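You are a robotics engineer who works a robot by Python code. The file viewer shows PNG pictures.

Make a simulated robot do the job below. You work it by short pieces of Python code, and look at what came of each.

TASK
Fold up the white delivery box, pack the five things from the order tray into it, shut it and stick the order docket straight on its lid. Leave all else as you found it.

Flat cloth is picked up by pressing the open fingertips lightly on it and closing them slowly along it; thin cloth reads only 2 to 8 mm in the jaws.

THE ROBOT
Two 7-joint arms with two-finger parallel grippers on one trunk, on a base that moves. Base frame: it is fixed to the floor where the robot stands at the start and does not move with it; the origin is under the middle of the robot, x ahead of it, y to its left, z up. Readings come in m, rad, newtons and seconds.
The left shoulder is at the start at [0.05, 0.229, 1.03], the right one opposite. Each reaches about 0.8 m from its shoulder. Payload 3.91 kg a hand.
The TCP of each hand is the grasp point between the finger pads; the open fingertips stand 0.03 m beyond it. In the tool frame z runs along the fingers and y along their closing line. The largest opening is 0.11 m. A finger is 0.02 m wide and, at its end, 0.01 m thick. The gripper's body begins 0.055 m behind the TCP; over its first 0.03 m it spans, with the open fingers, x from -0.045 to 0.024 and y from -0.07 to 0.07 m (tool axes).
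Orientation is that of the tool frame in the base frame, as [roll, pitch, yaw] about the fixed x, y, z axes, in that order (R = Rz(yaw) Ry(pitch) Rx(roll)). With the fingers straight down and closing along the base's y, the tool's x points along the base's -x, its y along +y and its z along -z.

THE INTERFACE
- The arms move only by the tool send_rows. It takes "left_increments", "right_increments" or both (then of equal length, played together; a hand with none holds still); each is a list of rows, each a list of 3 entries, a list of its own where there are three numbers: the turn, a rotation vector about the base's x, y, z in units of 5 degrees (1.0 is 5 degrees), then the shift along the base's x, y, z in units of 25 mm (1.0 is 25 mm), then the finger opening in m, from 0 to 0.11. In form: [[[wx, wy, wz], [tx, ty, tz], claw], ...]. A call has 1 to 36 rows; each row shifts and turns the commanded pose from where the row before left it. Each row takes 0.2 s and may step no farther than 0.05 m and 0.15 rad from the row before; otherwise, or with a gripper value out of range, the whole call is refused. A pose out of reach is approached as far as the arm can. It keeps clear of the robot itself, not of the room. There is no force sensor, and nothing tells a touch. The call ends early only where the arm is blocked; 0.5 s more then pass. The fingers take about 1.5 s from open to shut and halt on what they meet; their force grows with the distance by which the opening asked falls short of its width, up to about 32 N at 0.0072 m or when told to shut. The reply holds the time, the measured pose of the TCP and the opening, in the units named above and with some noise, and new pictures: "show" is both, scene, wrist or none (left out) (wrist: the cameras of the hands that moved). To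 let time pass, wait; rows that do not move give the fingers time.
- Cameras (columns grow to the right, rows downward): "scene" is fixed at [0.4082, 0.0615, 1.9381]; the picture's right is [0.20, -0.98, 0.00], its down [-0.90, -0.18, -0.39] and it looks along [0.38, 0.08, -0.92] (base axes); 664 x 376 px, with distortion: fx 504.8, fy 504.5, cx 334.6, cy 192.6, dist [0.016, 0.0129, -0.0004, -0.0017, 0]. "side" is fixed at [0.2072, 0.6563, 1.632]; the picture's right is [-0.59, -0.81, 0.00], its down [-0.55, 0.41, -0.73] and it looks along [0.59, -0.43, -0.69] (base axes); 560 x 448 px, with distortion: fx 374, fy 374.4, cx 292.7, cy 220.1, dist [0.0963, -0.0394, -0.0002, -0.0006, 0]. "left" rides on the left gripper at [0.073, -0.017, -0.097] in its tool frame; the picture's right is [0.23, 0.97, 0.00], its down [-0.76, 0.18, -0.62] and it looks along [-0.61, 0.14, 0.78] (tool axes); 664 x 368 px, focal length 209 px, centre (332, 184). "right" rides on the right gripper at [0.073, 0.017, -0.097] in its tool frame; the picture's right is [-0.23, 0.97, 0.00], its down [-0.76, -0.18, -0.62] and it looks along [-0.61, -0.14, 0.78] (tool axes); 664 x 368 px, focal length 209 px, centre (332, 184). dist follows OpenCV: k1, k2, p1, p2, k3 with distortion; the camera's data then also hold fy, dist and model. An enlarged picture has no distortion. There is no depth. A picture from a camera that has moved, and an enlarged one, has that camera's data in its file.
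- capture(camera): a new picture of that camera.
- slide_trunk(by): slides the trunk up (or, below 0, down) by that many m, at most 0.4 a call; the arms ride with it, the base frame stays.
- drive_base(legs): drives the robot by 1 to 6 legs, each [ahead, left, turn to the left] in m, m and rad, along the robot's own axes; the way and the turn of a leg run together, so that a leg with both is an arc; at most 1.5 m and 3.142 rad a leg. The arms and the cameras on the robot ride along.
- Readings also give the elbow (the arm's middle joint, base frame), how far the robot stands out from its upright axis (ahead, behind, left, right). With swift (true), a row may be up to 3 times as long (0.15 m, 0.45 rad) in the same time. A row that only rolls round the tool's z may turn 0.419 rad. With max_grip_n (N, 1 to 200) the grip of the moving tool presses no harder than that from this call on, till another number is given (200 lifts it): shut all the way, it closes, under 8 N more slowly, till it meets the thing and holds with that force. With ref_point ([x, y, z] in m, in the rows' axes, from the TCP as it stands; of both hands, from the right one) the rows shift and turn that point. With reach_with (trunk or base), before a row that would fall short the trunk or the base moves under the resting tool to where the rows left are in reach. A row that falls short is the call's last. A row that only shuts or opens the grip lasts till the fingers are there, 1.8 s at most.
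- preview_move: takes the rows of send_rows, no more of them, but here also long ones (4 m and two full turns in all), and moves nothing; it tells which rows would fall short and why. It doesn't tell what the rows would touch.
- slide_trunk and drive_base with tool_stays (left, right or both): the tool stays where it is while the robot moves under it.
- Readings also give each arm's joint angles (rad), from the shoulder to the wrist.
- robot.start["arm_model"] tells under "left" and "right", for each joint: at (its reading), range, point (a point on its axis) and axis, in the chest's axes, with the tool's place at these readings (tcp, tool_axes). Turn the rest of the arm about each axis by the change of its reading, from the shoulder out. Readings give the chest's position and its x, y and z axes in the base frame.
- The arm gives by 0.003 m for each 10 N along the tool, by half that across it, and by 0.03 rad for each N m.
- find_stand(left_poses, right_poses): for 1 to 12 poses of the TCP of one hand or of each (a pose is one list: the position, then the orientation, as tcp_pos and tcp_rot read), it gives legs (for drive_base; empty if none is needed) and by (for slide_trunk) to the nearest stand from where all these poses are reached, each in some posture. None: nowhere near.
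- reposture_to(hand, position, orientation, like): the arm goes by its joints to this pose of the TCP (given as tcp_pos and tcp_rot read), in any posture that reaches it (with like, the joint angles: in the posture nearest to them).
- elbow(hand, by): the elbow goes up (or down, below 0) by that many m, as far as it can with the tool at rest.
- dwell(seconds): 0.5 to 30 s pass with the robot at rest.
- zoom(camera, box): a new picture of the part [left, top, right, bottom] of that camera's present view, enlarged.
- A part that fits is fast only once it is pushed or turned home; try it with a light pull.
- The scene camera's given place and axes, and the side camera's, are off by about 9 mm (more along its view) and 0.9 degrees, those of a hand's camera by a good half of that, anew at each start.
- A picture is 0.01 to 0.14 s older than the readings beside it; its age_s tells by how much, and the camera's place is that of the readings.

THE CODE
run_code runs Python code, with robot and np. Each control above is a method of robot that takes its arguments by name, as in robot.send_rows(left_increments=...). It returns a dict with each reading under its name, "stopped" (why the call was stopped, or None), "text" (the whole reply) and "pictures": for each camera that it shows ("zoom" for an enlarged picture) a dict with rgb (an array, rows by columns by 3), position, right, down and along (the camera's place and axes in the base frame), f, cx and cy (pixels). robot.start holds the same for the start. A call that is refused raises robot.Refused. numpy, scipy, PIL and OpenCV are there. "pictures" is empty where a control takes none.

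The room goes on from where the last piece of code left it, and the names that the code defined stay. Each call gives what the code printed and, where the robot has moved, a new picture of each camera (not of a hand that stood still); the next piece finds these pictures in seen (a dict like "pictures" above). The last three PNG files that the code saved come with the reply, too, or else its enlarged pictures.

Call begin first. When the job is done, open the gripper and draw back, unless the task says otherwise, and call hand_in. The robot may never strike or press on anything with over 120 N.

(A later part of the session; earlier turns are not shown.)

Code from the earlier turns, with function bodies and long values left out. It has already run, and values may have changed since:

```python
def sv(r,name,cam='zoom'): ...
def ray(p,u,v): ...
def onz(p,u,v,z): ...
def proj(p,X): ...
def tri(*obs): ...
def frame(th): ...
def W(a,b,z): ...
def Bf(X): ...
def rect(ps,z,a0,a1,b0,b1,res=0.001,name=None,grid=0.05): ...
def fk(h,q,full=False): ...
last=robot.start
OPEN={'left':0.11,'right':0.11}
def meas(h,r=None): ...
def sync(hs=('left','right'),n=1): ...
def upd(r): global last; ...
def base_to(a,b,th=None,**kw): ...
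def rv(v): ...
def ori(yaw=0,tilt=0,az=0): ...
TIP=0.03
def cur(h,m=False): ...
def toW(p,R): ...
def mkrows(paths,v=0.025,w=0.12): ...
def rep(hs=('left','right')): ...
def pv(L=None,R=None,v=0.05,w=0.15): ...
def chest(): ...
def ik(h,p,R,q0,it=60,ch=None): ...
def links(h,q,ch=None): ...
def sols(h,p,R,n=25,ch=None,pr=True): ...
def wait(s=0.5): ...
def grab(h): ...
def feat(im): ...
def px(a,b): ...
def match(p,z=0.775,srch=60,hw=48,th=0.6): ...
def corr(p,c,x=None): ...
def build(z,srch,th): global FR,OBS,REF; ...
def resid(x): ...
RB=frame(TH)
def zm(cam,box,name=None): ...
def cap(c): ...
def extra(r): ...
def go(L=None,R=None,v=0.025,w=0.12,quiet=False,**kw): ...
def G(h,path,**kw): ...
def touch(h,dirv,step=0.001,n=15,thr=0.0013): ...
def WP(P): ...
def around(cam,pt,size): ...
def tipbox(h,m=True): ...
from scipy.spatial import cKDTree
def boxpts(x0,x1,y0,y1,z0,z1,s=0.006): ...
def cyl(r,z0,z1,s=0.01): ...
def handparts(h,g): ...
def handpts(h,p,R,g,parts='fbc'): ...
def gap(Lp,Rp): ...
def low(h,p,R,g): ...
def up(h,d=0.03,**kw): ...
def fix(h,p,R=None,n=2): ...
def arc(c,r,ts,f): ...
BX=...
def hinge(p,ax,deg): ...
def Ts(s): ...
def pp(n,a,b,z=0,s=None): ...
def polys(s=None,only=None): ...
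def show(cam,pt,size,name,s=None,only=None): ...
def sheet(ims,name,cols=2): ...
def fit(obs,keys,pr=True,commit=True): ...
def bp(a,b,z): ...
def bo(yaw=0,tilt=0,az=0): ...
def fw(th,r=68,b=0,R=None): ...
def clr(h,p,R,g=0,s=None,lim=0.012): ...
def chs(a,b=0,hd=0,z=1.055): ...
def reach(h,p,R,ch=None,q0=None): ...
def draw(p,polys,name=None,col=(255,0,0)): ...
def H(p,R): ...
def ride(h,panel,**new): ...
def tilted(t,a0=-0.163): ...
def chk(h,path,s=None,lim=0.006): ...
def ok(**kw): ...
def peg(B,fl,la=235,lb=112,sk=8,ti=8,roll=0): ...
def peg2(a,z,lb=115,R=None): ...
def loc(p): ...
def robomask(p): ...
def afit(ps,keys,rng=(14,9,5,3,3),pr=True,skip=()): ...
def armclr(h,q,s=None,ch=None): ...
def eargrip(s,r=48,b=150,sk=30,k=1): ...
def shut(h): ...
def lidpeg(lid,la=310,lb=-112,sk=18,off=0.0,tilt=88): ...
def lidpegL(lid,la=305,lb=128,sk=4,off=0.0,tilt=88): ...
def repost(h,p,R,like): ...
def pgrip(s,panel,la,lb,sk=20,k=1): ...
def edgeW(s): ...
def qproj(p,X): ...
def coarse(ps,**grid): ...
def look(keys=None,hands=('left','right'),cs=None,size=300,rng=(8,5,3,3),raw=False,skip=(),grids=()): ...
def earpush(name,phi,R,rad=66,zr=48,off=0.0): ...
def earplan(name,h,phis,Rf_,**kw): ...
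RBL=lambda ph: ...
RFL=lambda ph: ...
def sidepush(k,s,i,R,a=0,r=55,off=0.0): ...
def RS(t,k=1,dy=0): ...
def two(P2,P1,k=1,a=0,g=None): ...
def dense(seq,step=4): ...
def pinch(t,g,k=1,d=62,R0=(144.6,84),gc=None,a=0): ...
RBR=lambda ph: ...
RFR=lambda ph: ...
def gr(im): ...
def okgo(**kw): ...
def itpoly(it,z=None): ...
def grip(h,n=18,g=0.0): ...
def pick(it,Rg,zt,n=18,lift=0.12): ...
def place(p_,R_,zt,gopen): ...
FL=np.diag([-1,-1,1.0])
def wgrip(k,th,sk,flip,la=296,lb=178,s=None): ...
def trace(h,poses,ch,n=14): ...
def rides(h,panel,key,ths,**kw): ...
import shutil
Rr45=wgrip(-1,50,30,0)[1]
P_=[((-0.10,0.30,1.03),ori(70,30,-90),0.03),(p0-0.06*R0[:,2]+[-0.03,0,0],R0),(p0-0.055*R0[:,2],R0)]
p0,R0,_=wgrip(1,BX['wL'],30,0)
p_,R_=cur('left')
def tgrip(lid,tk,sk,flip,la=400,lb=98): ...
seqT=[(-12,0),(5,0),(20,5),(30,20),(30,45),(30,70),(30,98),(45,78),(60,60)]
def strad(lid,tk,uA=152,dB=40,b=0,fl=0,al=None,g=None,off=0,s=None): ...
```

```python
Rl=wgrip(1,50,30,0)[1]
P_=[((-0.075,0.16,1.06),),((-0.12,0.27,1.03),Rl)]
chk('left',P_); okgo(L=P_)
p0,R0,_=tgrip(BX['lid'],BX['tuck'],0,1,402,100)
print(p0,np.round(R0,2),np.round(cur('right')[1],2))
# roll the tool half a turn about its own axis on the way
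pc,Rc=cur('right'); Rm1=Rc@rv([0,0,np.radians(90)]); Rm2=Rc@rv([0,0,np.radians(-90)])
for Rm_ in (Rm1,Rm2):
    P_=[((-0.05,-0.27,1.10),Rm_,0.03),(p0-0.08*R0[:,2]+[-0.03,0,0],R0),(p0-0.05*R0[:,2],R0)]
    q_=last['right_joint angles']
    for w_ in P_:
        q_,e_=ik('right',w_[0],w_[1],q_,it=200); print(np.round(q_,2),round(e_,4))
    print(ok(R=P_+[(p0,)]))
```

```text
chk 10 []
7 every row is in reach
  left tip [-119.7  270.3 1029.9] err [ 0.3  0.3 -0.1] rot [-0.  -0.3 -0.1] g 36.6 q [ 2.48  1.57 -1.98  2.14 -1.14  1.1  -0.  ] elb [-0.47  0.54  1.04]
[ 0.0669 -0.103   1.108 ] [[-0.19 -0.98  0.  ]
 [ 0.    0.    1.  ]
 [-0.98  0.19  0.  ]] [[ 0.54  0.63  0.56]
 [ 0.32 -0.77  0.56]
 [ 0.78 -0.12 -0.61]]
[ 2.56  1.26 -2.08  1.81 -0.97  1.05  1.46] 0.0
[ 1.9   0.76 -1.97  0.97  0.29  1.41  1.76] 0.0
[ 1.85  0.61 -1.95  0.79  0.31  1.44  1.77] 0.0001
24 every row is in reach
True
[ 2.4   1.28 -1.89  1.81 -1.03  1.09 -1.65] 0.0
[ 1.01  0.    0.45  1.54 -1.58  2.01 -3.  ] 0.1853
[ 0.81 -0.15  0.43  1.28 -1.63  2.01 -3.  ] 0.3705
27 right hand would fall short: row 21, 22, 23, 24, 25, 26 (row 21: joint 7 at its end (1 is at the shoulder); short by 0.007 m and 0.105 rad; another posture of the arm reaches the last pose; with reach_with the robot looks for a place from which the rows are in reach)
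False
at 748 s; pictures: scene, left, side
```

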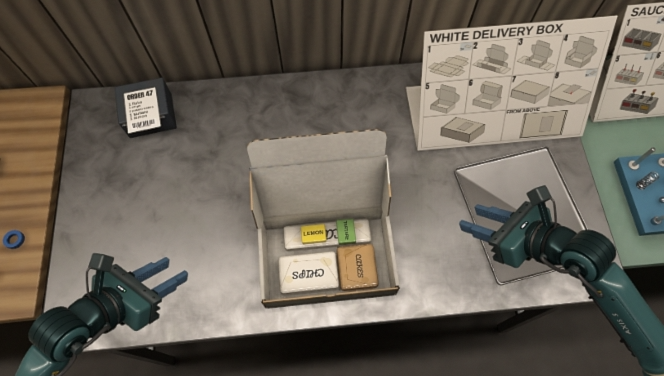

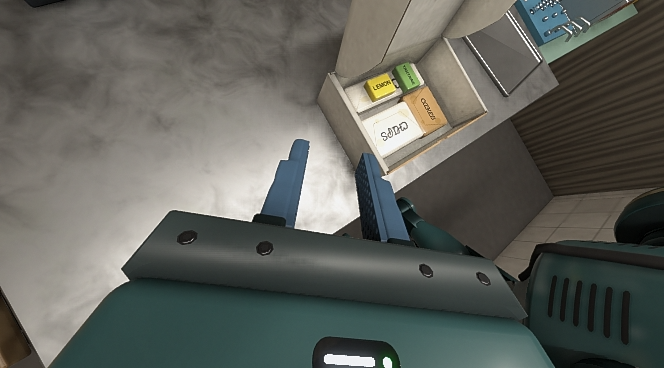

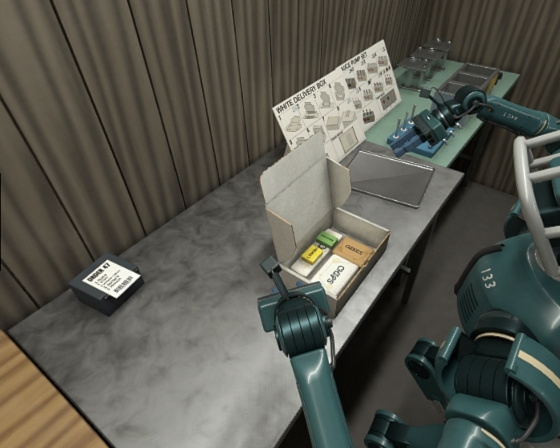

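```python
P_=[((-0.05,-0.27,1.10),Rm1,0.03),(p0-0.08*R0[:,2]+[-0.03,0,0],R0),(p0-0.05*R0[:,2],R0)]
chk('right',P_+[(p0,)]); okgo(R=P_); wait(); fix('right',p0-0.05*R0[:,2],R0)
ps=look('a b yaw lid tuck wL wR',hands=('left','right'),cs=bp(50,0,140))
```

```text
chk 34 []
23 every row is in reach
  right tip [  68.8 -154.3 1109.2] err [ 2.1 -1.3  1.2] rot [ 0.2 -0.2  0.4] g 30.8 q [ 1.8   0.6  -1.84  0.74  0.23  1.46  1.8 ] elb [-0.23 -0.39  1.09]
{'a': -69.9, 'b': -3.1, 'yaw': 0.3, 'lid': -12.1, 'tuck': -0.2, 'wL': 90.5, 'wR': 92.5} n 614 med 0.6
at 756 s; pictures: scene, right, side, a.png
```

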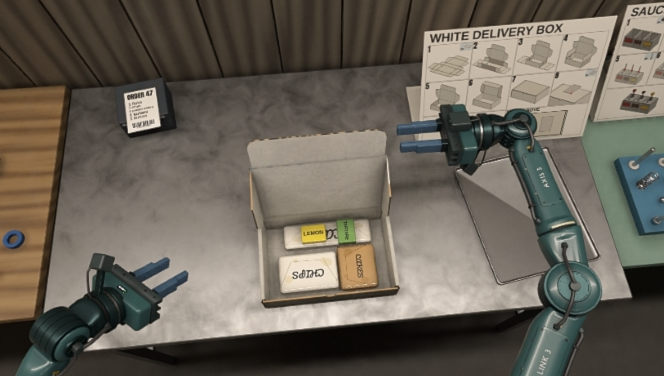

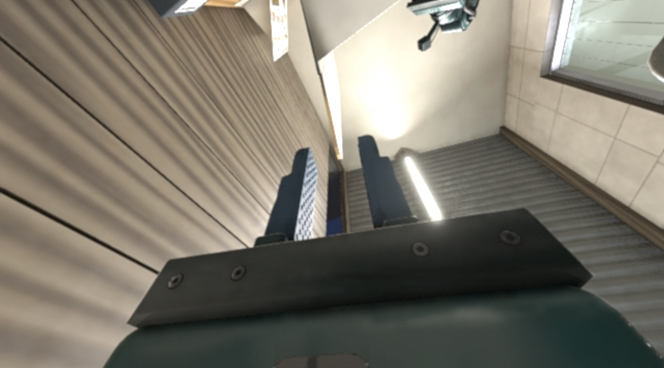

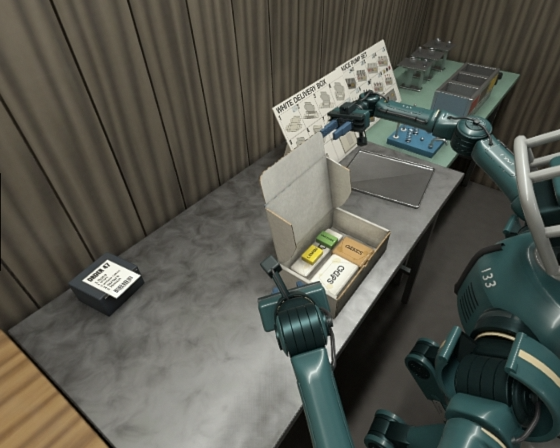

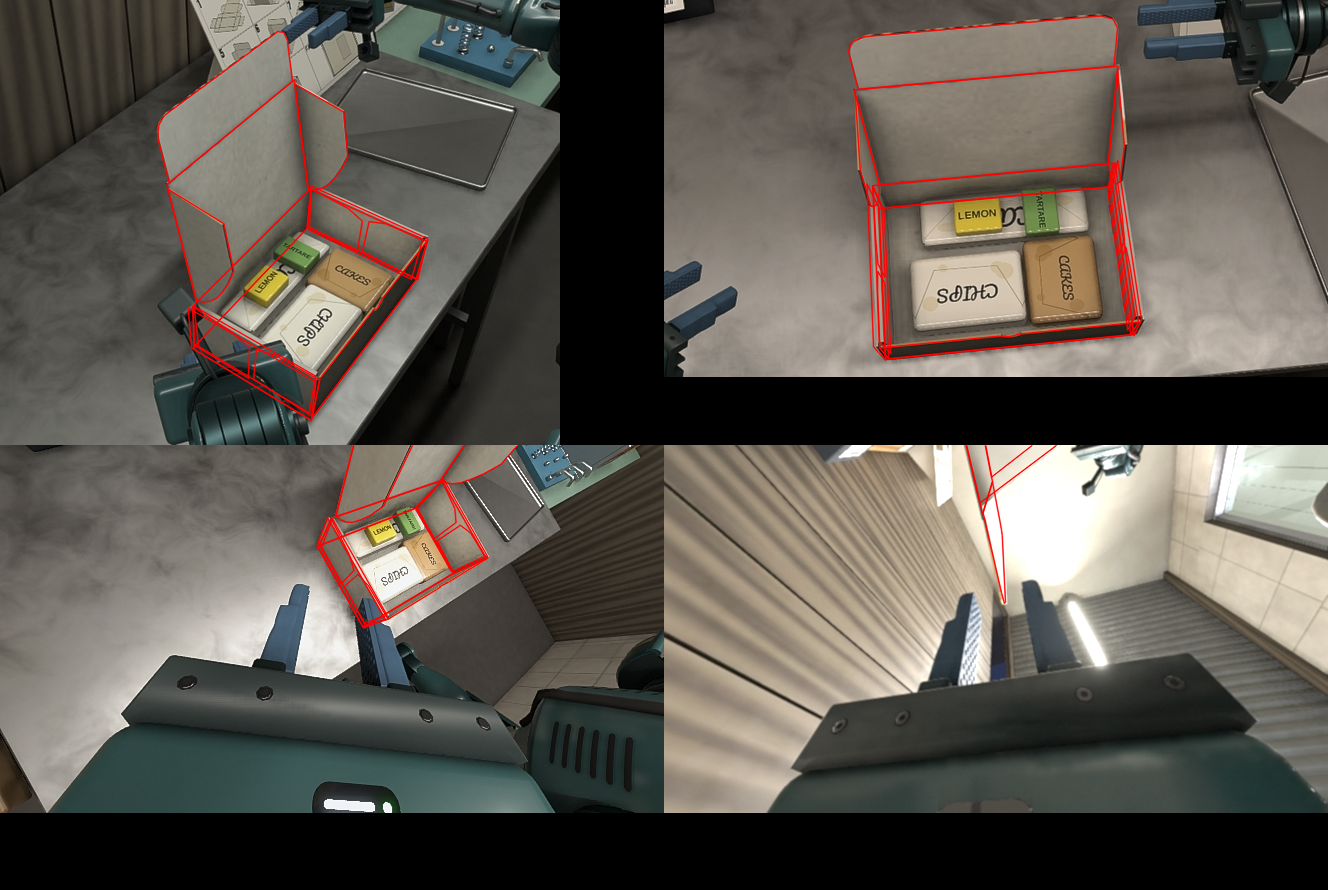

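```python
BX['b']=-0.0027; BX['yaw']=0.1; BX['a']=-0.0695
p0,R0,_=tgrip(BX['lid'],BX['tuck'],0,1,402,100)
go(R=[(p0,R0,0.02)],v=0.012); wait(); fix('right',p0,R0); shut('right'); rep(['right'])
def ride2(h,l1,t1,step=4.0,**kw):
    l0,t0=BX['lid'],BX['tuck']; n=int(np.ceil(max(abs(l1-l0),abs(l1+t1-l0-t0)/1.4)/step))
    P_=[ride(h,'tuck',lid=l0+(l1-l0)*i/n,tuck=t0+(t1-t0)*i/n) for i in range(1,n+1)]
    G(h,P_,**kw); BX['lid'],BX['tuck']=l1,t1
ride2('right',20,0); ride2('right',28,40); wait(); rep(['right'])
HS=dict(BX)
ps=look('a b yaw lid tuck',hands=('left','right'),cs=bp(20,0,130))
```

```text
right tip [  68.3 -102.5 1109.5] err [ 2.2 -0.   1.3] rot [-0.  -0.2  0.2] g 20.4 q [ 1.84  0.56 -1.89  0.84  0.28  1.34  1.8 ] elb [-0.22 -0.38  1.09]
right grip 2.3
  right tip [  66.9 -103.6 1107.3] err [ 1.7 -1.4 -0.1] rot [0.1 0.1 0.4] g 2.3 q [ 1.84  0.57 -1.89  0.87  0.28  1.31  1.8 ] elb [-0.23 -0.38  1.1 ]
  right tip [ -59.5 -104.4 1098.2] err [ 1.1 -2.1  1.3] rot [-0.1 -0.4  0.6] g 2.3 q [ 1.86  1.01 -1.77  1.64  0.14  0.96  1.25] elb [-0.32 -0.48  1.08]
  right tip [-111.4 -103.7 1059. ] err [-0.1 -1.3  1.1] rot [-0.4  0.9  0.6] g 2.3 q [ 1.64  1.16 -1.58  1.87  0.01  0.87  0.45] elb [-0.35 -0.51  1.04]
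  right tip [-111.  -103.8 1059. ] err [ 0.3 -1.3  1.1] rot [-0.4  0.6  0.6] g 2.3 q [ 1.64  1.16 -1.58  1.87  0.    0.87  0.44] elb [-0.35 -0.51  1.04]
{'a': -67.1, 'b': -2.8, 'yaw': 0.6, 'lid': 29.3, 'tuck': 35.5} n 539 med 0.6
at 766 s; pictures: scene, right, side, a.png
```

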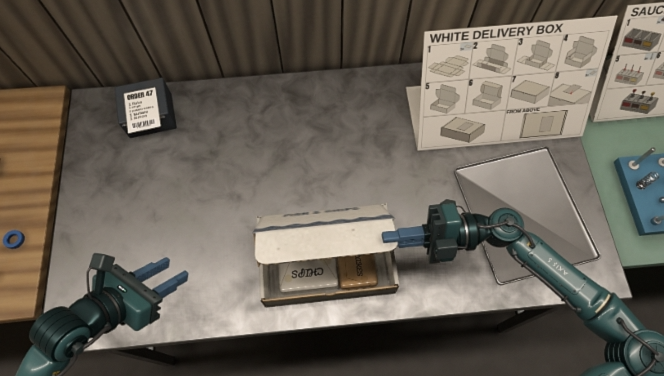

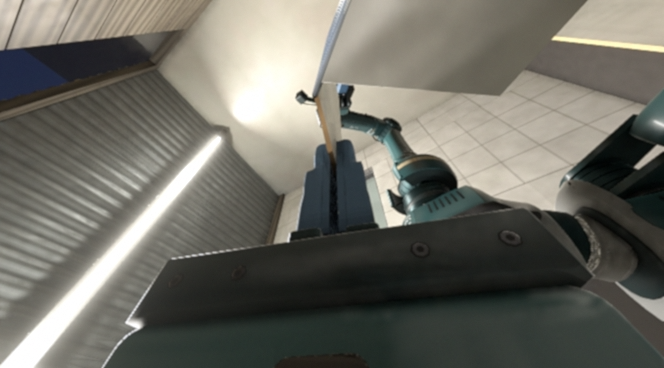

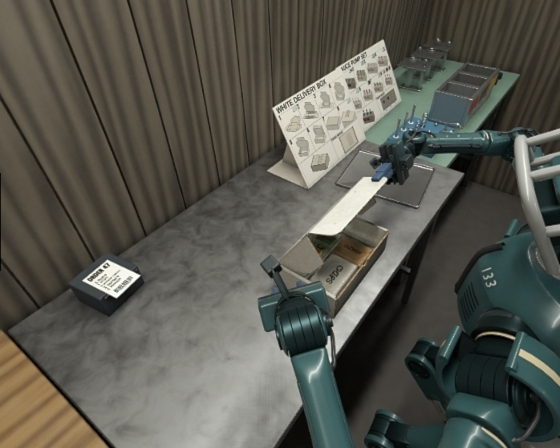

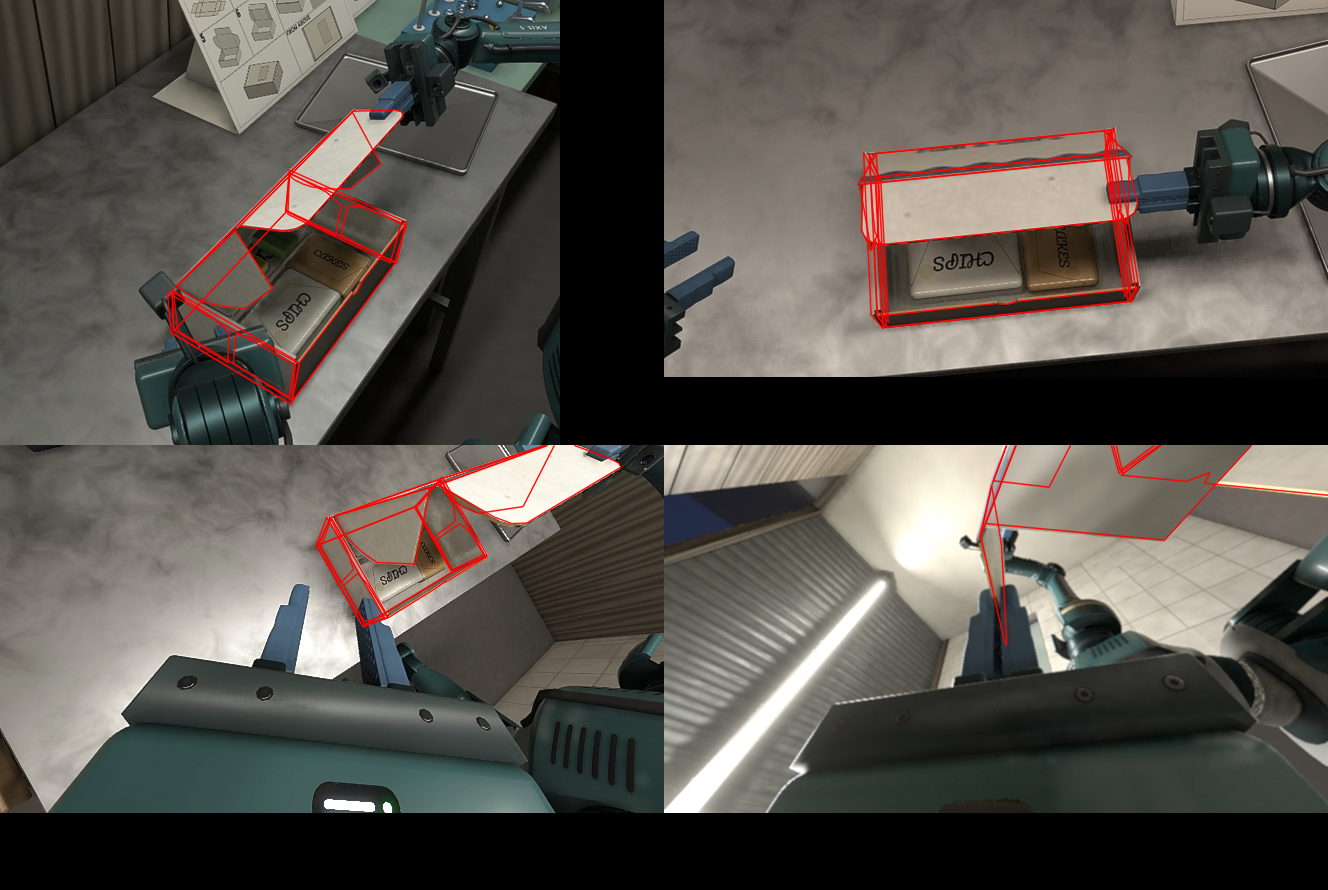

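```python
BX['a']=-0.068; BX['yaw']=0.4; BX['lid']=29; BX['tuck']=36
ride2('right',35,91); wait(); rep(['right'])
ps=look('a b yaw lid tuck',hands=('left','right'),cs=bp(0,0,110))
```

```text
right tip [-116.1 -104.  1000.4] err [ 3.9 -1.4  1.9] rot [-0.3 -0.1 -0.1] g 2.3 q [ 1.36  1.17 -1.43  1.9  -0.07  0.86 -0.72] elb [-0.35 -0.51  1.01]
  right tip [-116.3 -103.9 1000.2] err [ 3.8 -1.4  1.7] rot [-0.4  0.  -0.2] g 2.3 q [ 1.36  1.17 -1.43  1.9  -0.07  0.86 -0.72] elb [-0.35 -0.51  1.01]
{'a': -66.7, 'b': -2.7, 'yaw': 0.6, 'lid': 34.7, 'tuck': 91.5} n 470 med 0.6
at 769 s; pictures: scene, right, side, a.png
```

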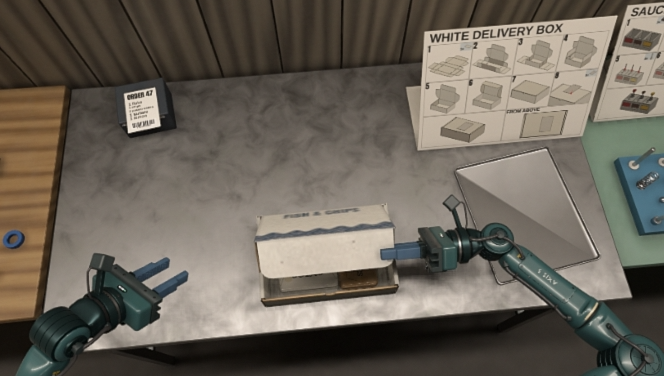

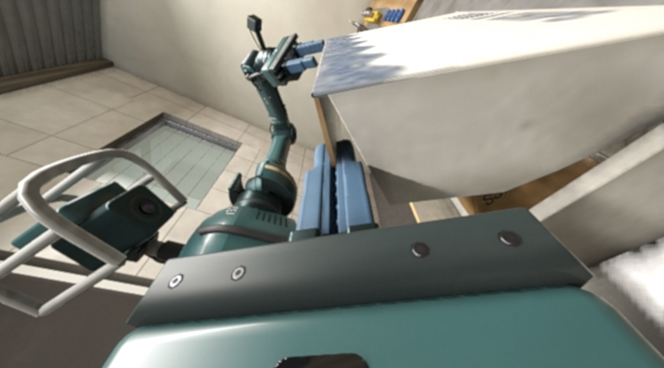

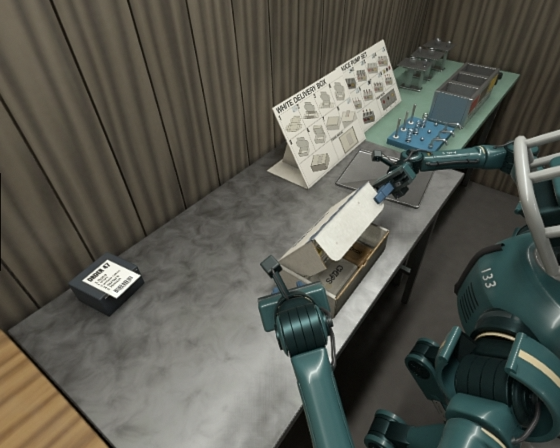

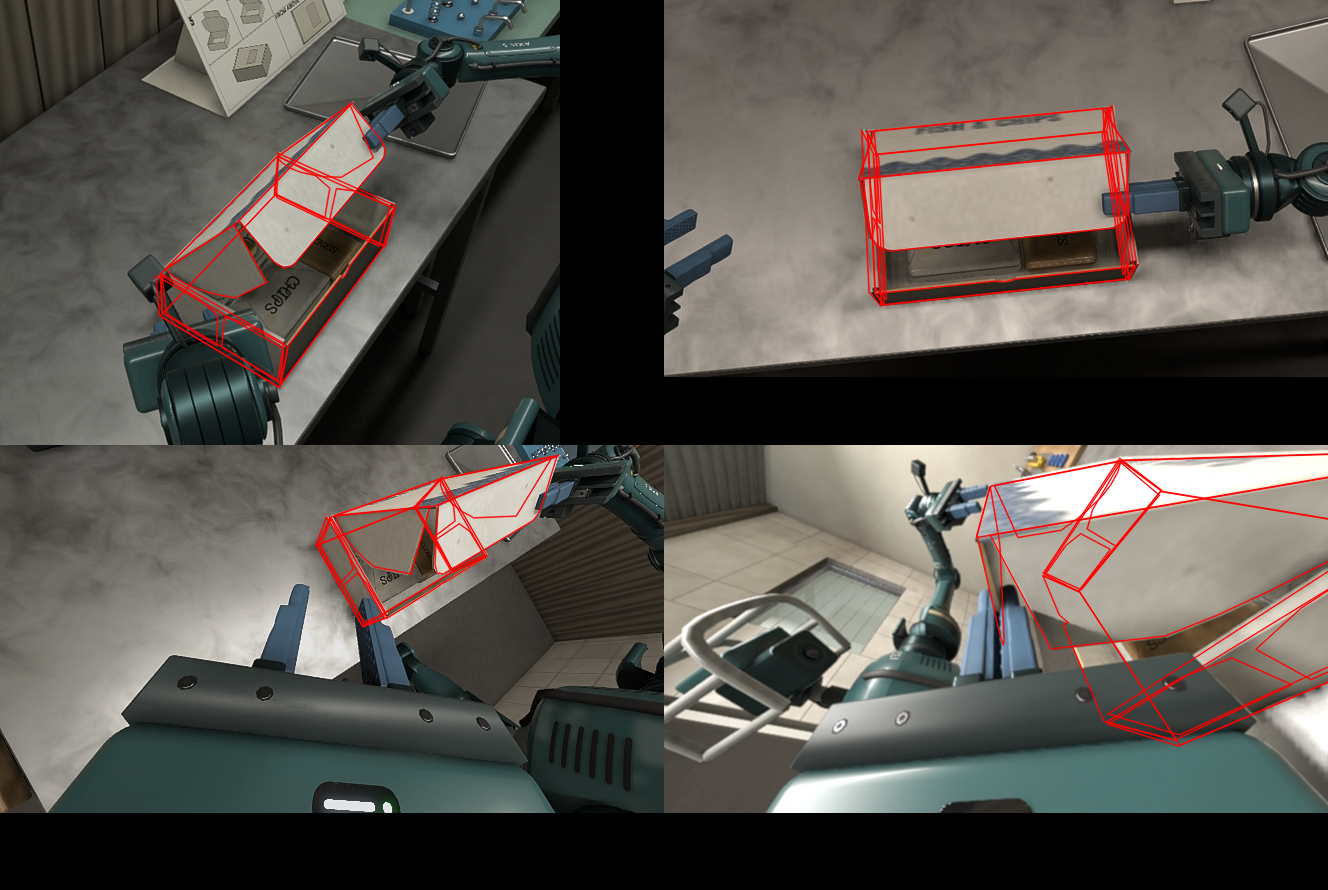

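```python
ride2('right',46,72,step=2.5); wait(); rep(['right']); ride2('right',58,55,step=2.5); wait(); rep(['right'])
ps=look('a b yaw lid tuck',hands=('left','right'),cs=bp(0,0,100))
z1=zm('side',around('side',bp(0,100,100),110)); z2=zm('scene',around('scene',bp(0,0,100),170))
sheet([z1['rgb'],z2['rgb']],'b.png')
```

```text
right tip [-148.4 -103.4  982. ] err [ 2.3 -0.5  0.5] rot [-0.5  0.2 -0.2] g 2.3 q [ 1.32  1.25 -1.46  2.01 -0.05  0.82 -0.65] elb [-0.38 -0.51  1.  ]
  right tip [-148.4 -103.4  981.9] err [ 2.3 -0.5  0.4] rot [-0.5  0.2 -0.2] g 1.9 q [ 1.32  1.25 -1.46  2.01 -0.05  0.82 -0.65] elb [-0.38 -0.51  1.  ]
  right tip [-172.9 -104.3  956. ] err [ 2.5 -1.2  0.4] rot [-0.5 -0.1 -0.2] g 1.9 q [ 1.25  1.3  -1.48  2.09 -0.03  0.79 -0.67] elb [-0.4  -0.52  1.  ]
  right tip [-172.9 -104.3  956.1] err [ 2.5 -1.2  0.5] rot [-0.5 -0.1 -0.2] g 1.9 q [ 1.25  1.3  -1.48  2.09 -0.03  0.79 -0.67] elb [-0.4  -0.52  1.  ]
{'a': -66.7, 'b': -4.2, 'yaw': 0.3, 'lid': 57.7, 'tuck': 54.9} n 286 med 0.2
at 773 s; pictures: scene, right, side, a.png, b.png
```

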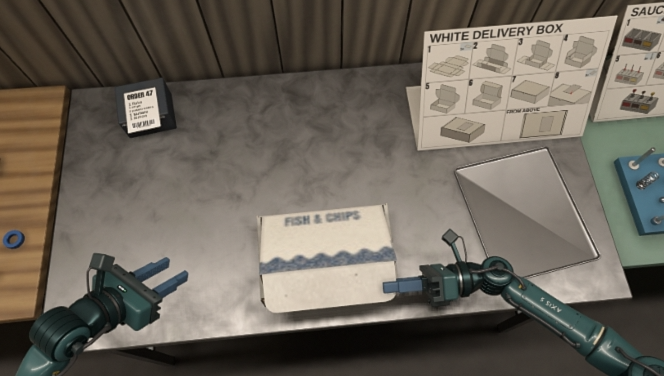

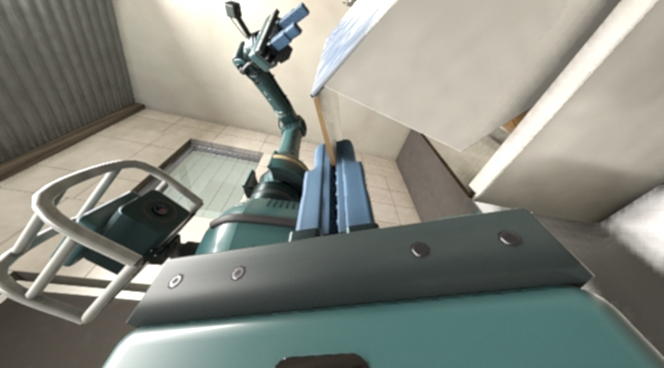

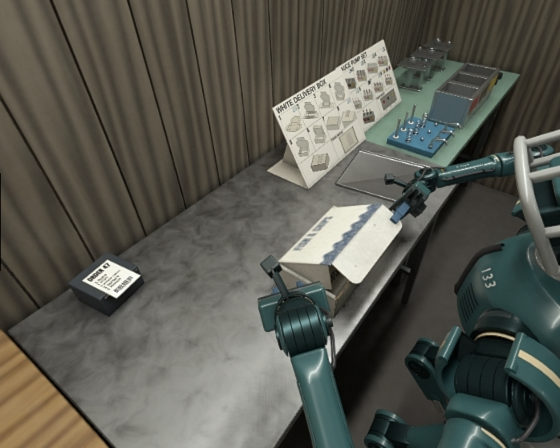

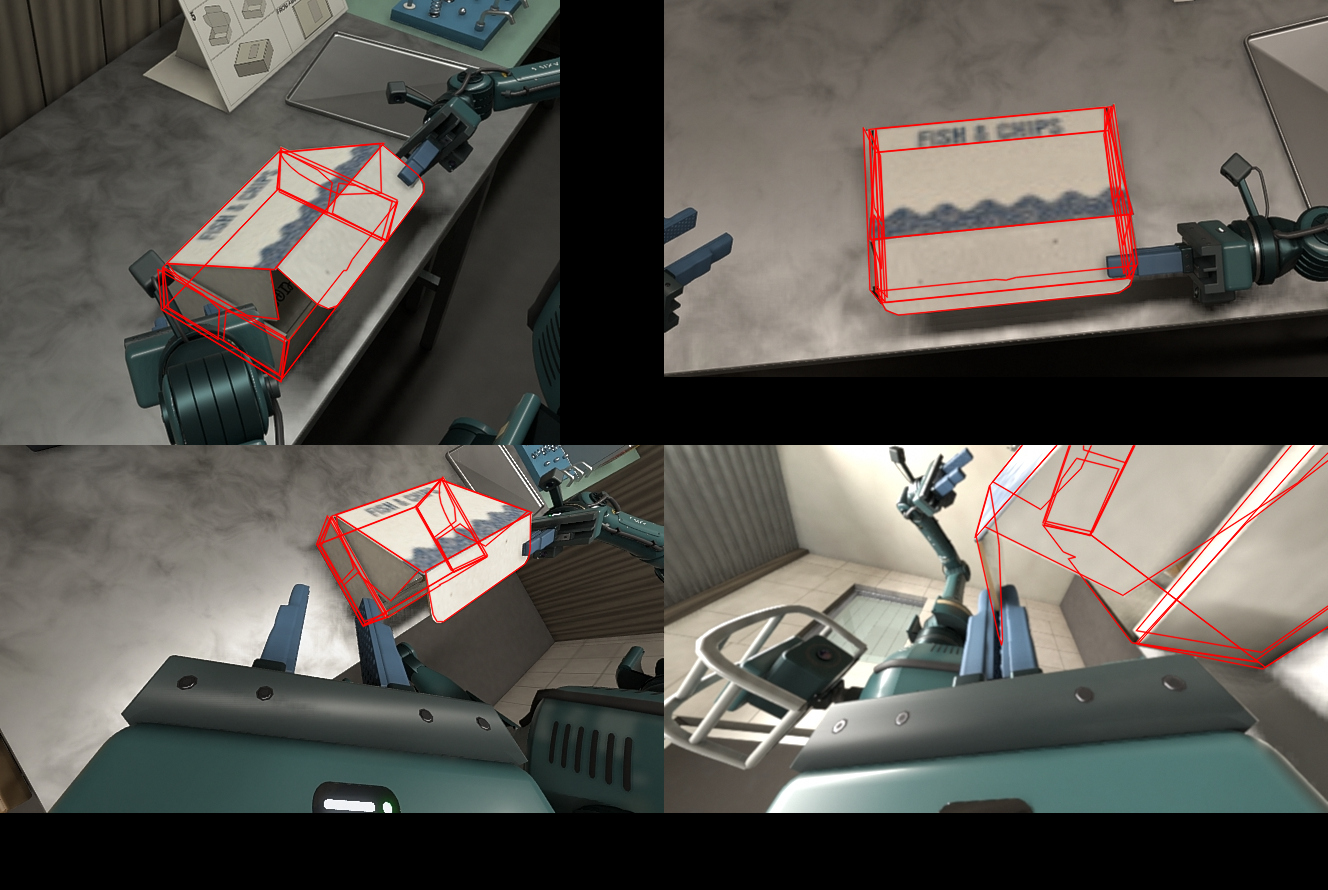

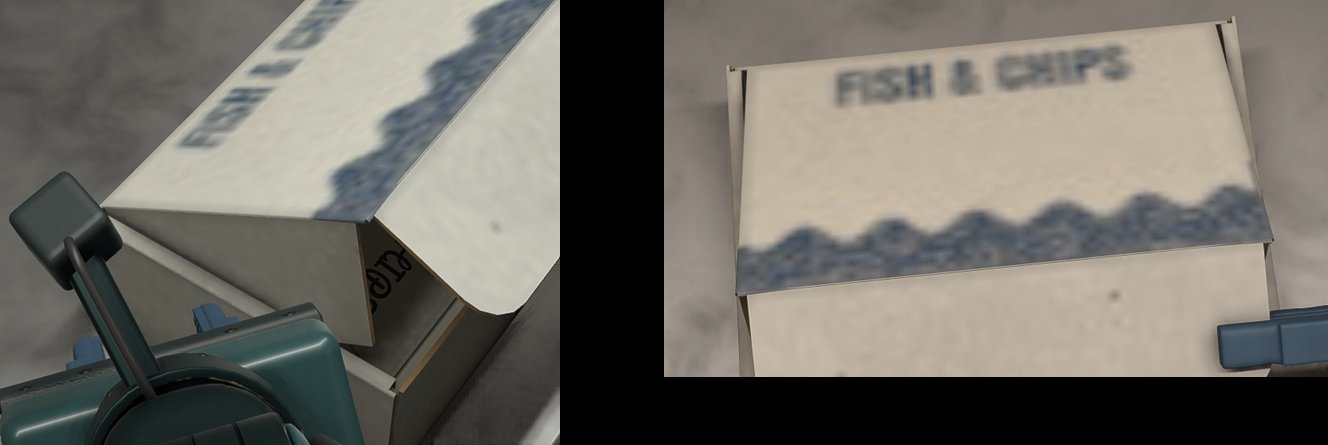

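```python
BX['b']=-0.0035
(pA,RA,gA),_=strad(BX['lid'],50,b=10)
P_=[((-0.15,0.16,1.06),ori(70,20,-30),gA),(pA-0.05*RA[:,2],RA,gA),(pA-0.008*RA[:,2],RA,gA)]
chk('left',P_); okgo(L=P_); wait(); fix('left',pA-0.008*RA[:,2],RA); rep()
ps=look('a b yaw lid tuck',hands=('left','right'),cs=bp(0,0,100))
```

```text
chk 24 []
15 every row is in reach
  left tip [-137.5    5.7  974.1] err [-1.3 -0.5  0.8] rot [-0.1  0.2  0.1] g 61.5 q [ 2.3   0.22 -1.96  1.61 -0.83  1.41 -0.38] elb [-0.26  0.28  1.23]
  left tip [-136.1    6.8  972. ] err [0.1 0.4 0.2] rot [-0.   0.2  0. ] g 61.5 q [ 2.3   0.22 -1.96  1.61 -0.83  1.41 -0.38] elb [-0.25  0.28  1.23]
  right tip [-172.9 -104.2  956. ] err [ 2.5 -1.1  0.4] rot [-0.5 -0.2 -0.2] g 1.9 q [ 1.25  1.3  -1.48  2.09 -0.03  0.79 -0.67] elb [-0.4  -0.52  1.  ]
{'a': -67.4, 'b': -3.2, 'yaw': 0.4, 'lid': 58.0, 'tuck': 58.7} n 175 med 0.5
at 779 s; pictures: scene, left, side, a.png
```

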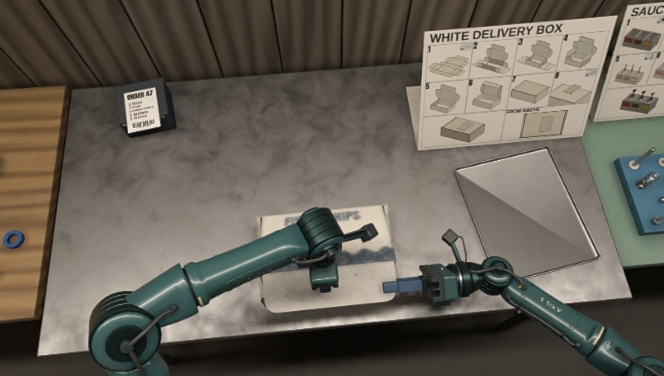

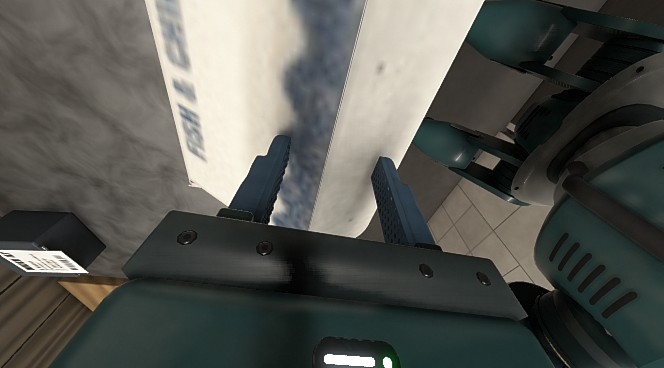

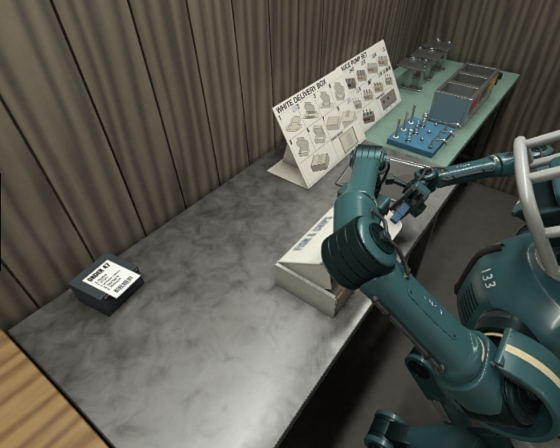

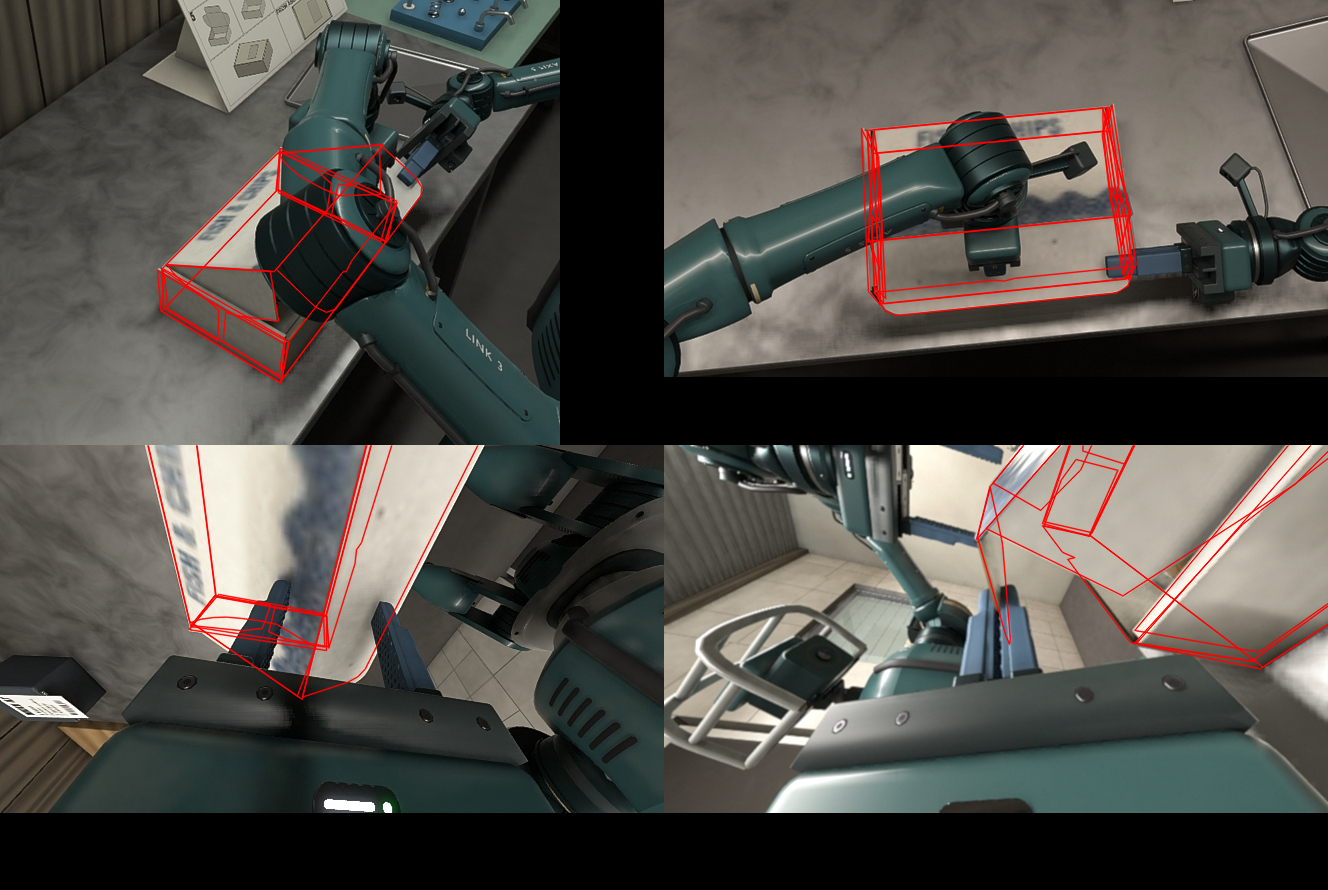

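```python
BX['tuck']=55; BX['lid']=57.8; BX['a']=-0.067
go(L=[(cur('left')[0]+0.0075*RA[:,2],)],v=0.004); wait()
go(R=[(None,None,0.008),(None,None,0.024)]); wait()
p_,R_=cur('right'); go(R=[(p_-0.06*R_[:,2],)],v=0.015); wait()
ps=look('a b yaw lid tuck',hands=('left','right'),cs=bp(0,0,100))
P_=[((-0.12,-0.22,0.98),),((0.02,-0.23,0.96),bo(-180,35,90),0.1),(bp(120,-100,130),bo(-180,0)),(bp(116,-10,120),),(bp(114,-10,45),)]
chk('right',P_); print(ok(R=P_))
```

```text
left tip [-135.4    5.5  965. ] err [ 1.1 -0.8  0.6] rot [0.1 0.2 0. ] g 61.5 q [ 2.29  0.22 -1.96  1.62 -0.84  1.39 -0.38] elb [-0.25  0.28  1.23]
  right tip [-173.  -104.2  956. ] err [ 2.4 -1.1  0.4] rot [-0.5 -0.2 -0.2] g 24.1 q [ 1.25  1.3  -1.48  2.09 -0.03  0.79 -0.67] elb [-0.4  -0.52  1.  ]
  right tip [-173.9 -164.3  956.5] err [ 1.  -1.2  1.5] rot [-0.5 -0.2 -0.2] g 24.1 q [ 1.23  1.42 -1.46  2.   -0.02  1.   -0.68] elb [-0.43 -0.53  1.01]
{'a': -67.6, 'b': -3.4, 'yaw': 0.3, 'lid': 57.4, 'tuck': 57.3} n 195 med 0.3
  chk 30 []
19 every row is in reach
True
at 783 s; pictures: scene, right, left, side, a.png
```

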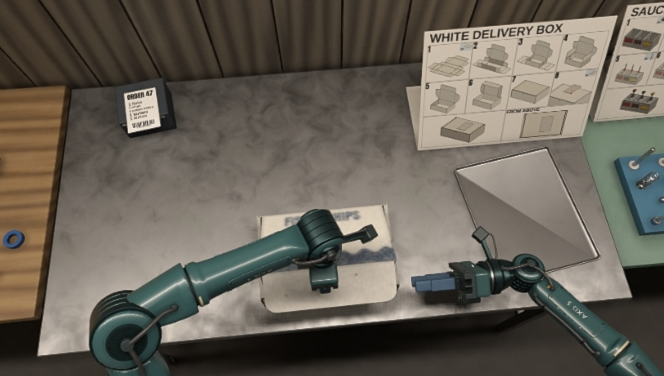

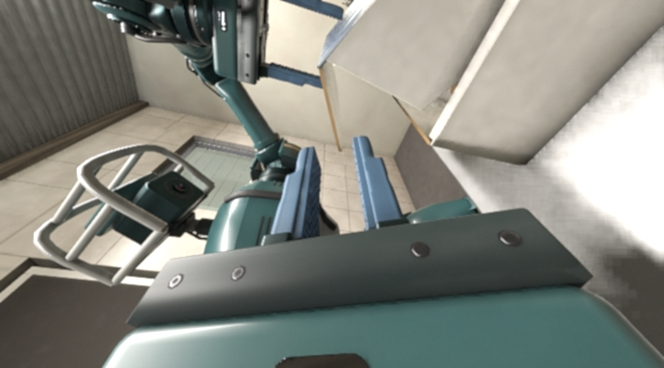

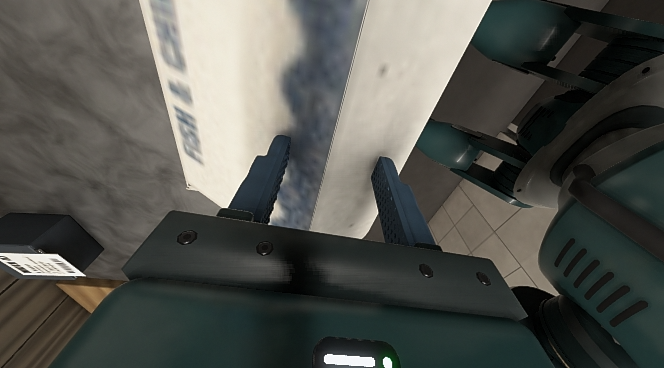

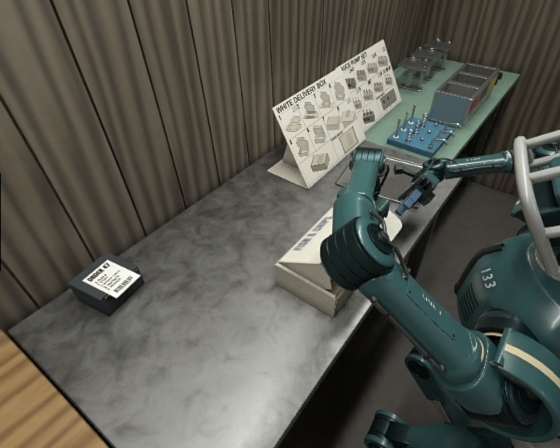

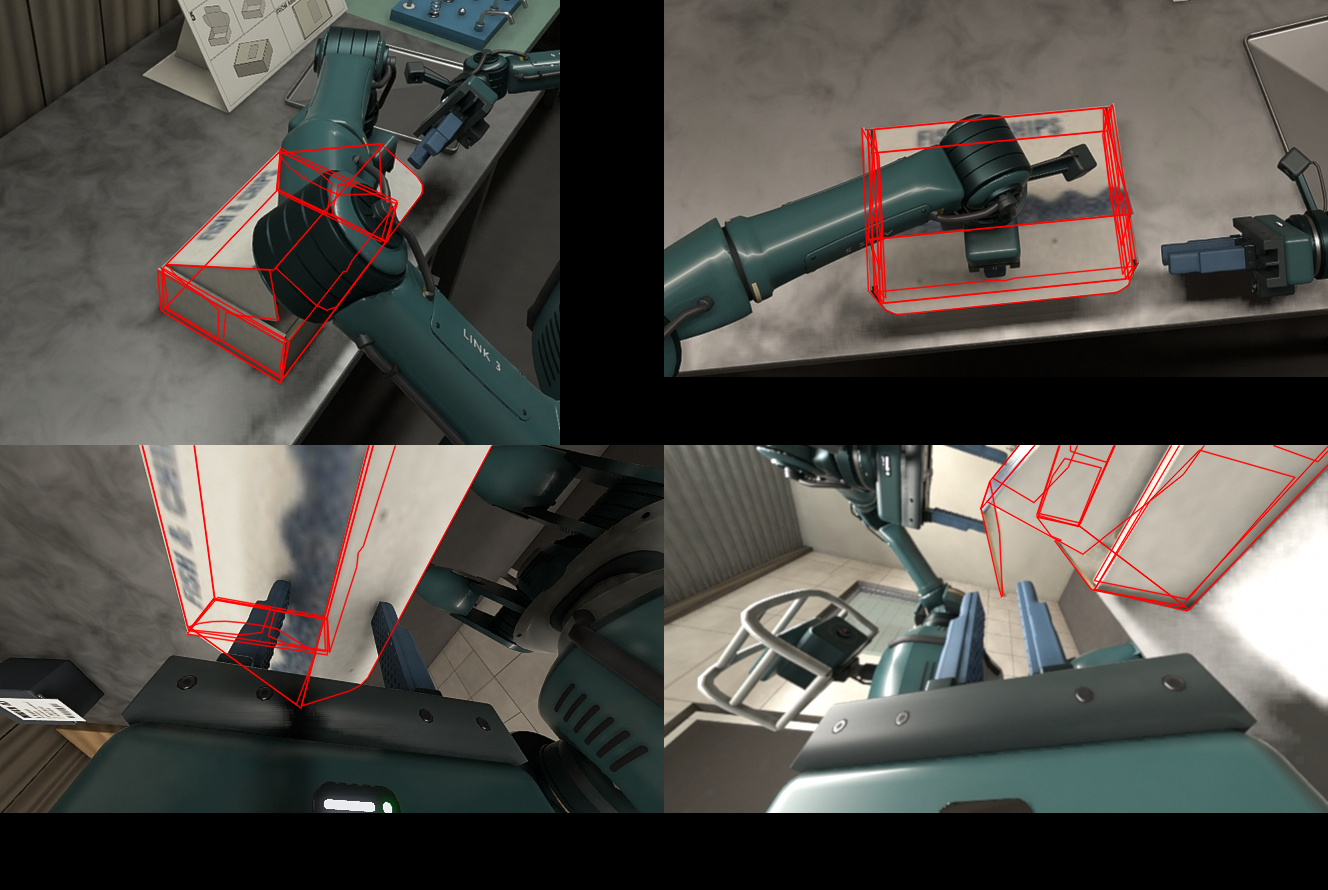

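```python
def arm2hand(h,q,Ho):
    lk=links(h,q); t=cKDTree(Ho); d=9
    for A_,B_,r0,r1 in((lk[1],lk[3],0.06,0.06),(lk[3],lk[5],0.055,0.045)):
        u_=np.linspace(0,1,20); Q=A_+u_[:,None]*(B_-A_); d=min(d,(t.query(Q)[0]-(r0+u_*(r1-r0))).min())
    return int(d*1000)
Ho=handpts('left',*cur('left'),OPEN['left']); q_=last['right_joint angles']
for P,Rw,g_ in mkrows({'right':P_},0.04,0.2)[1]['right']:
    q_,e_=ik('right',Bf(P+TIP*Rw[:,2]),RB.T@Rw,q_); print(arm2hand('right',q_,Ho),end=' ')
print(np.round(q_,2),armclr('right',q_))
okgo(R=P_); wait(); fix('right',bp(110,-10,45),bo(-180)); rep()
z1=zm('side',around('side',bp(90,0,80),110)); z2=zm('scene',around('scene',bp(60,0,80),170))
sheet([draw(z1,polys(only=['B'])),draw(z2,polys(only=['B']))],'b.png')
```

```text
284 295 295 295 294 281 267 252 234 185 136 88 39 16 -7 -32 -28 -24 [ 1.76 -0.02 -1.89  0.78 -1.21  1.48  0.74] arm-box 51 arm-table 215
19 every row is in reach
  right tip [ 49.7 -12.9 845.8] err [ 3.3 -0.1  0.3] rot [-0.3 -0.2  0.1] g 99.7 q [ 1.77 -0.03 -1.94  0.77 -1.17  1.47  0.73] elb [-0.18 -0.2   1.09]
  left tip [-135.6    5.2  964.8] err [ 0.8 -1.2  0.4] rot [-0.   0.1  0. ] g 61.5 q [ 2.3   0.21 -1.97  1.62 -0.83  1.38 -0.38] elb [-0.25  0.28  1.23]
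  right tip [ 43.6 -12.2 844.7] err [ 2.7 -0.1  0.3] rot [-0.4  0.2 -0. ] g 99.7 q [ 1.78 -0.02 -1.93  0.8  -1.16  1.47  0.75] elb [-0.18 -0.2   1.09]
at 791 s; pictures: scene, right, side, b.png
```

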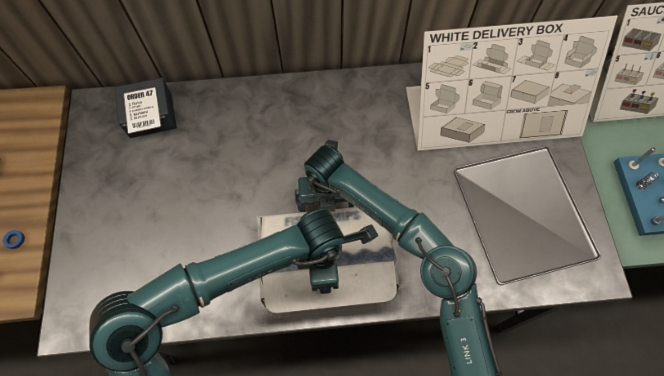

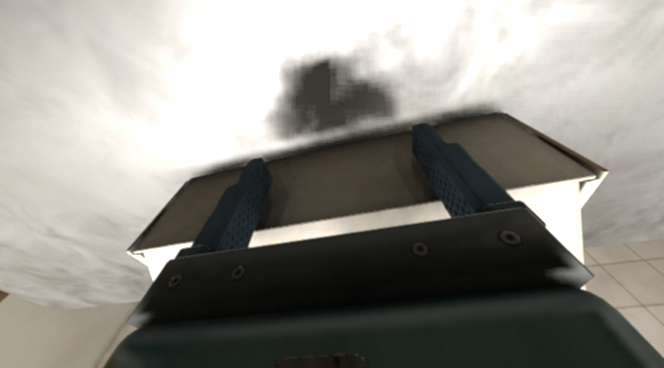

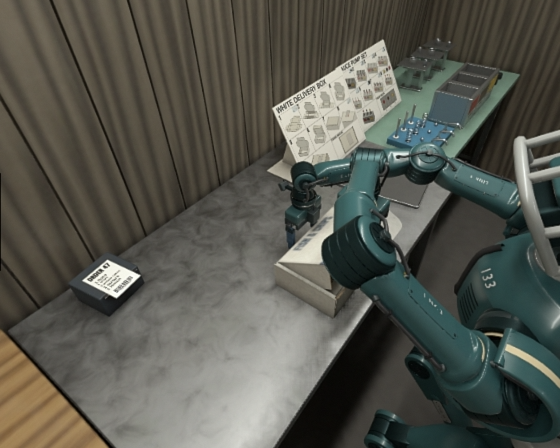

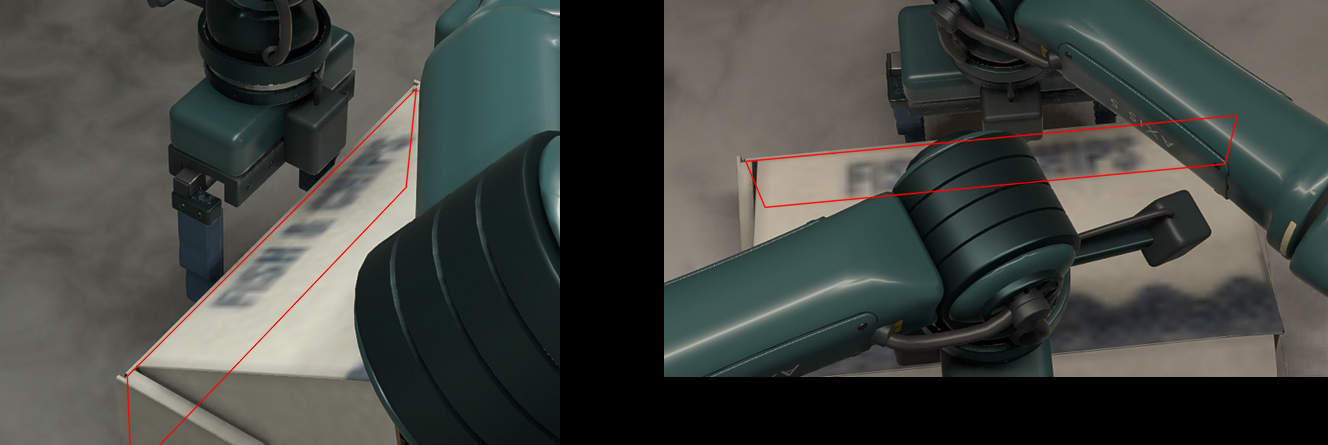

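```python
Rs=bo(-180,14,90); ps_=bp(110,-12,45)
q_,_=ik('right',ps_,Rs,last['right_joint angles'])
print('now',arm2hand('right',last['right_joint angles'],Ho),'tilted',arm2hand('right',q_,Ho),clr('right',bp(103,-12,45),Rs,0.1))
for a_ in((58,60),(60,80),(60,106),(71,106)):
    w_=strad(*a_,b=10)[0]; print(a_,arm2hand('right',q_,handpts('left',*w_)),clr('left',*w_,strad(*a_)[1]))
okgo(R=[(ps_,Rs)],w=0.06); wait(); fix('right',bp(106,-12,45),Rs)
ps=look('a b yaw',hands=('left','right'),cs=bp(30,0,100))
fix('right',bp(102.8,-12,45),bo(-180,14,90)); wait(); rep(); print(loc(cur('right',True)[0]))
```

```text
now -25 tilted 18 {'f:B': 2, 'f:lid': 2}
(58, 60) 26 {'f:lid': 2, 'f:tuck': 2}
(60, 80) 43 {'f:lid': 2, 'f:tuck': 2}
(60, 106) 62 {'f:lid': 2, 'f:tuck': 2}
(71, 106) 90 {'f:F': 9, 'f:lid': 2, 'f:tuck': 2}
2 every row is in reach
  right tip [ 44.4 -16.5 845.5] err [ 2.  -1.7  0. ] rot [-0.3 -0.   0.1] g 99.7 q [ 1.75  0.17 -1.84  0.97 -1.11  1.31  0.72] elb [-0.19 -0.26  1.08]
{'a': -67.6, 'b': -3.3, 'yaw': 0.4} n 136 med 0.6
  left tip [-135.6    5.2  964.8] err [ 0.9 -1.2  0.4] rot [0.1 0.1 0. ] g 61.5 q [ 2.3   0.21 -1.97  1.62 -0.83  1.38 -0.38] elb [-0.25  0.28  1.23]
  right tip [ 34.  -13.4 844.9] err [ 3.4 -0.6  1. ] rot [-0.6 -0.1  0. ] g 99.7 q [ 1.76  0.19 -1.84  1.04 -1.11  1.3   0.77] elb [-0.18 -0.27  1.08]
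[101.5679 -10.6433  44.3504]
at 795 s; pictures: scene, right, side, a.png
```

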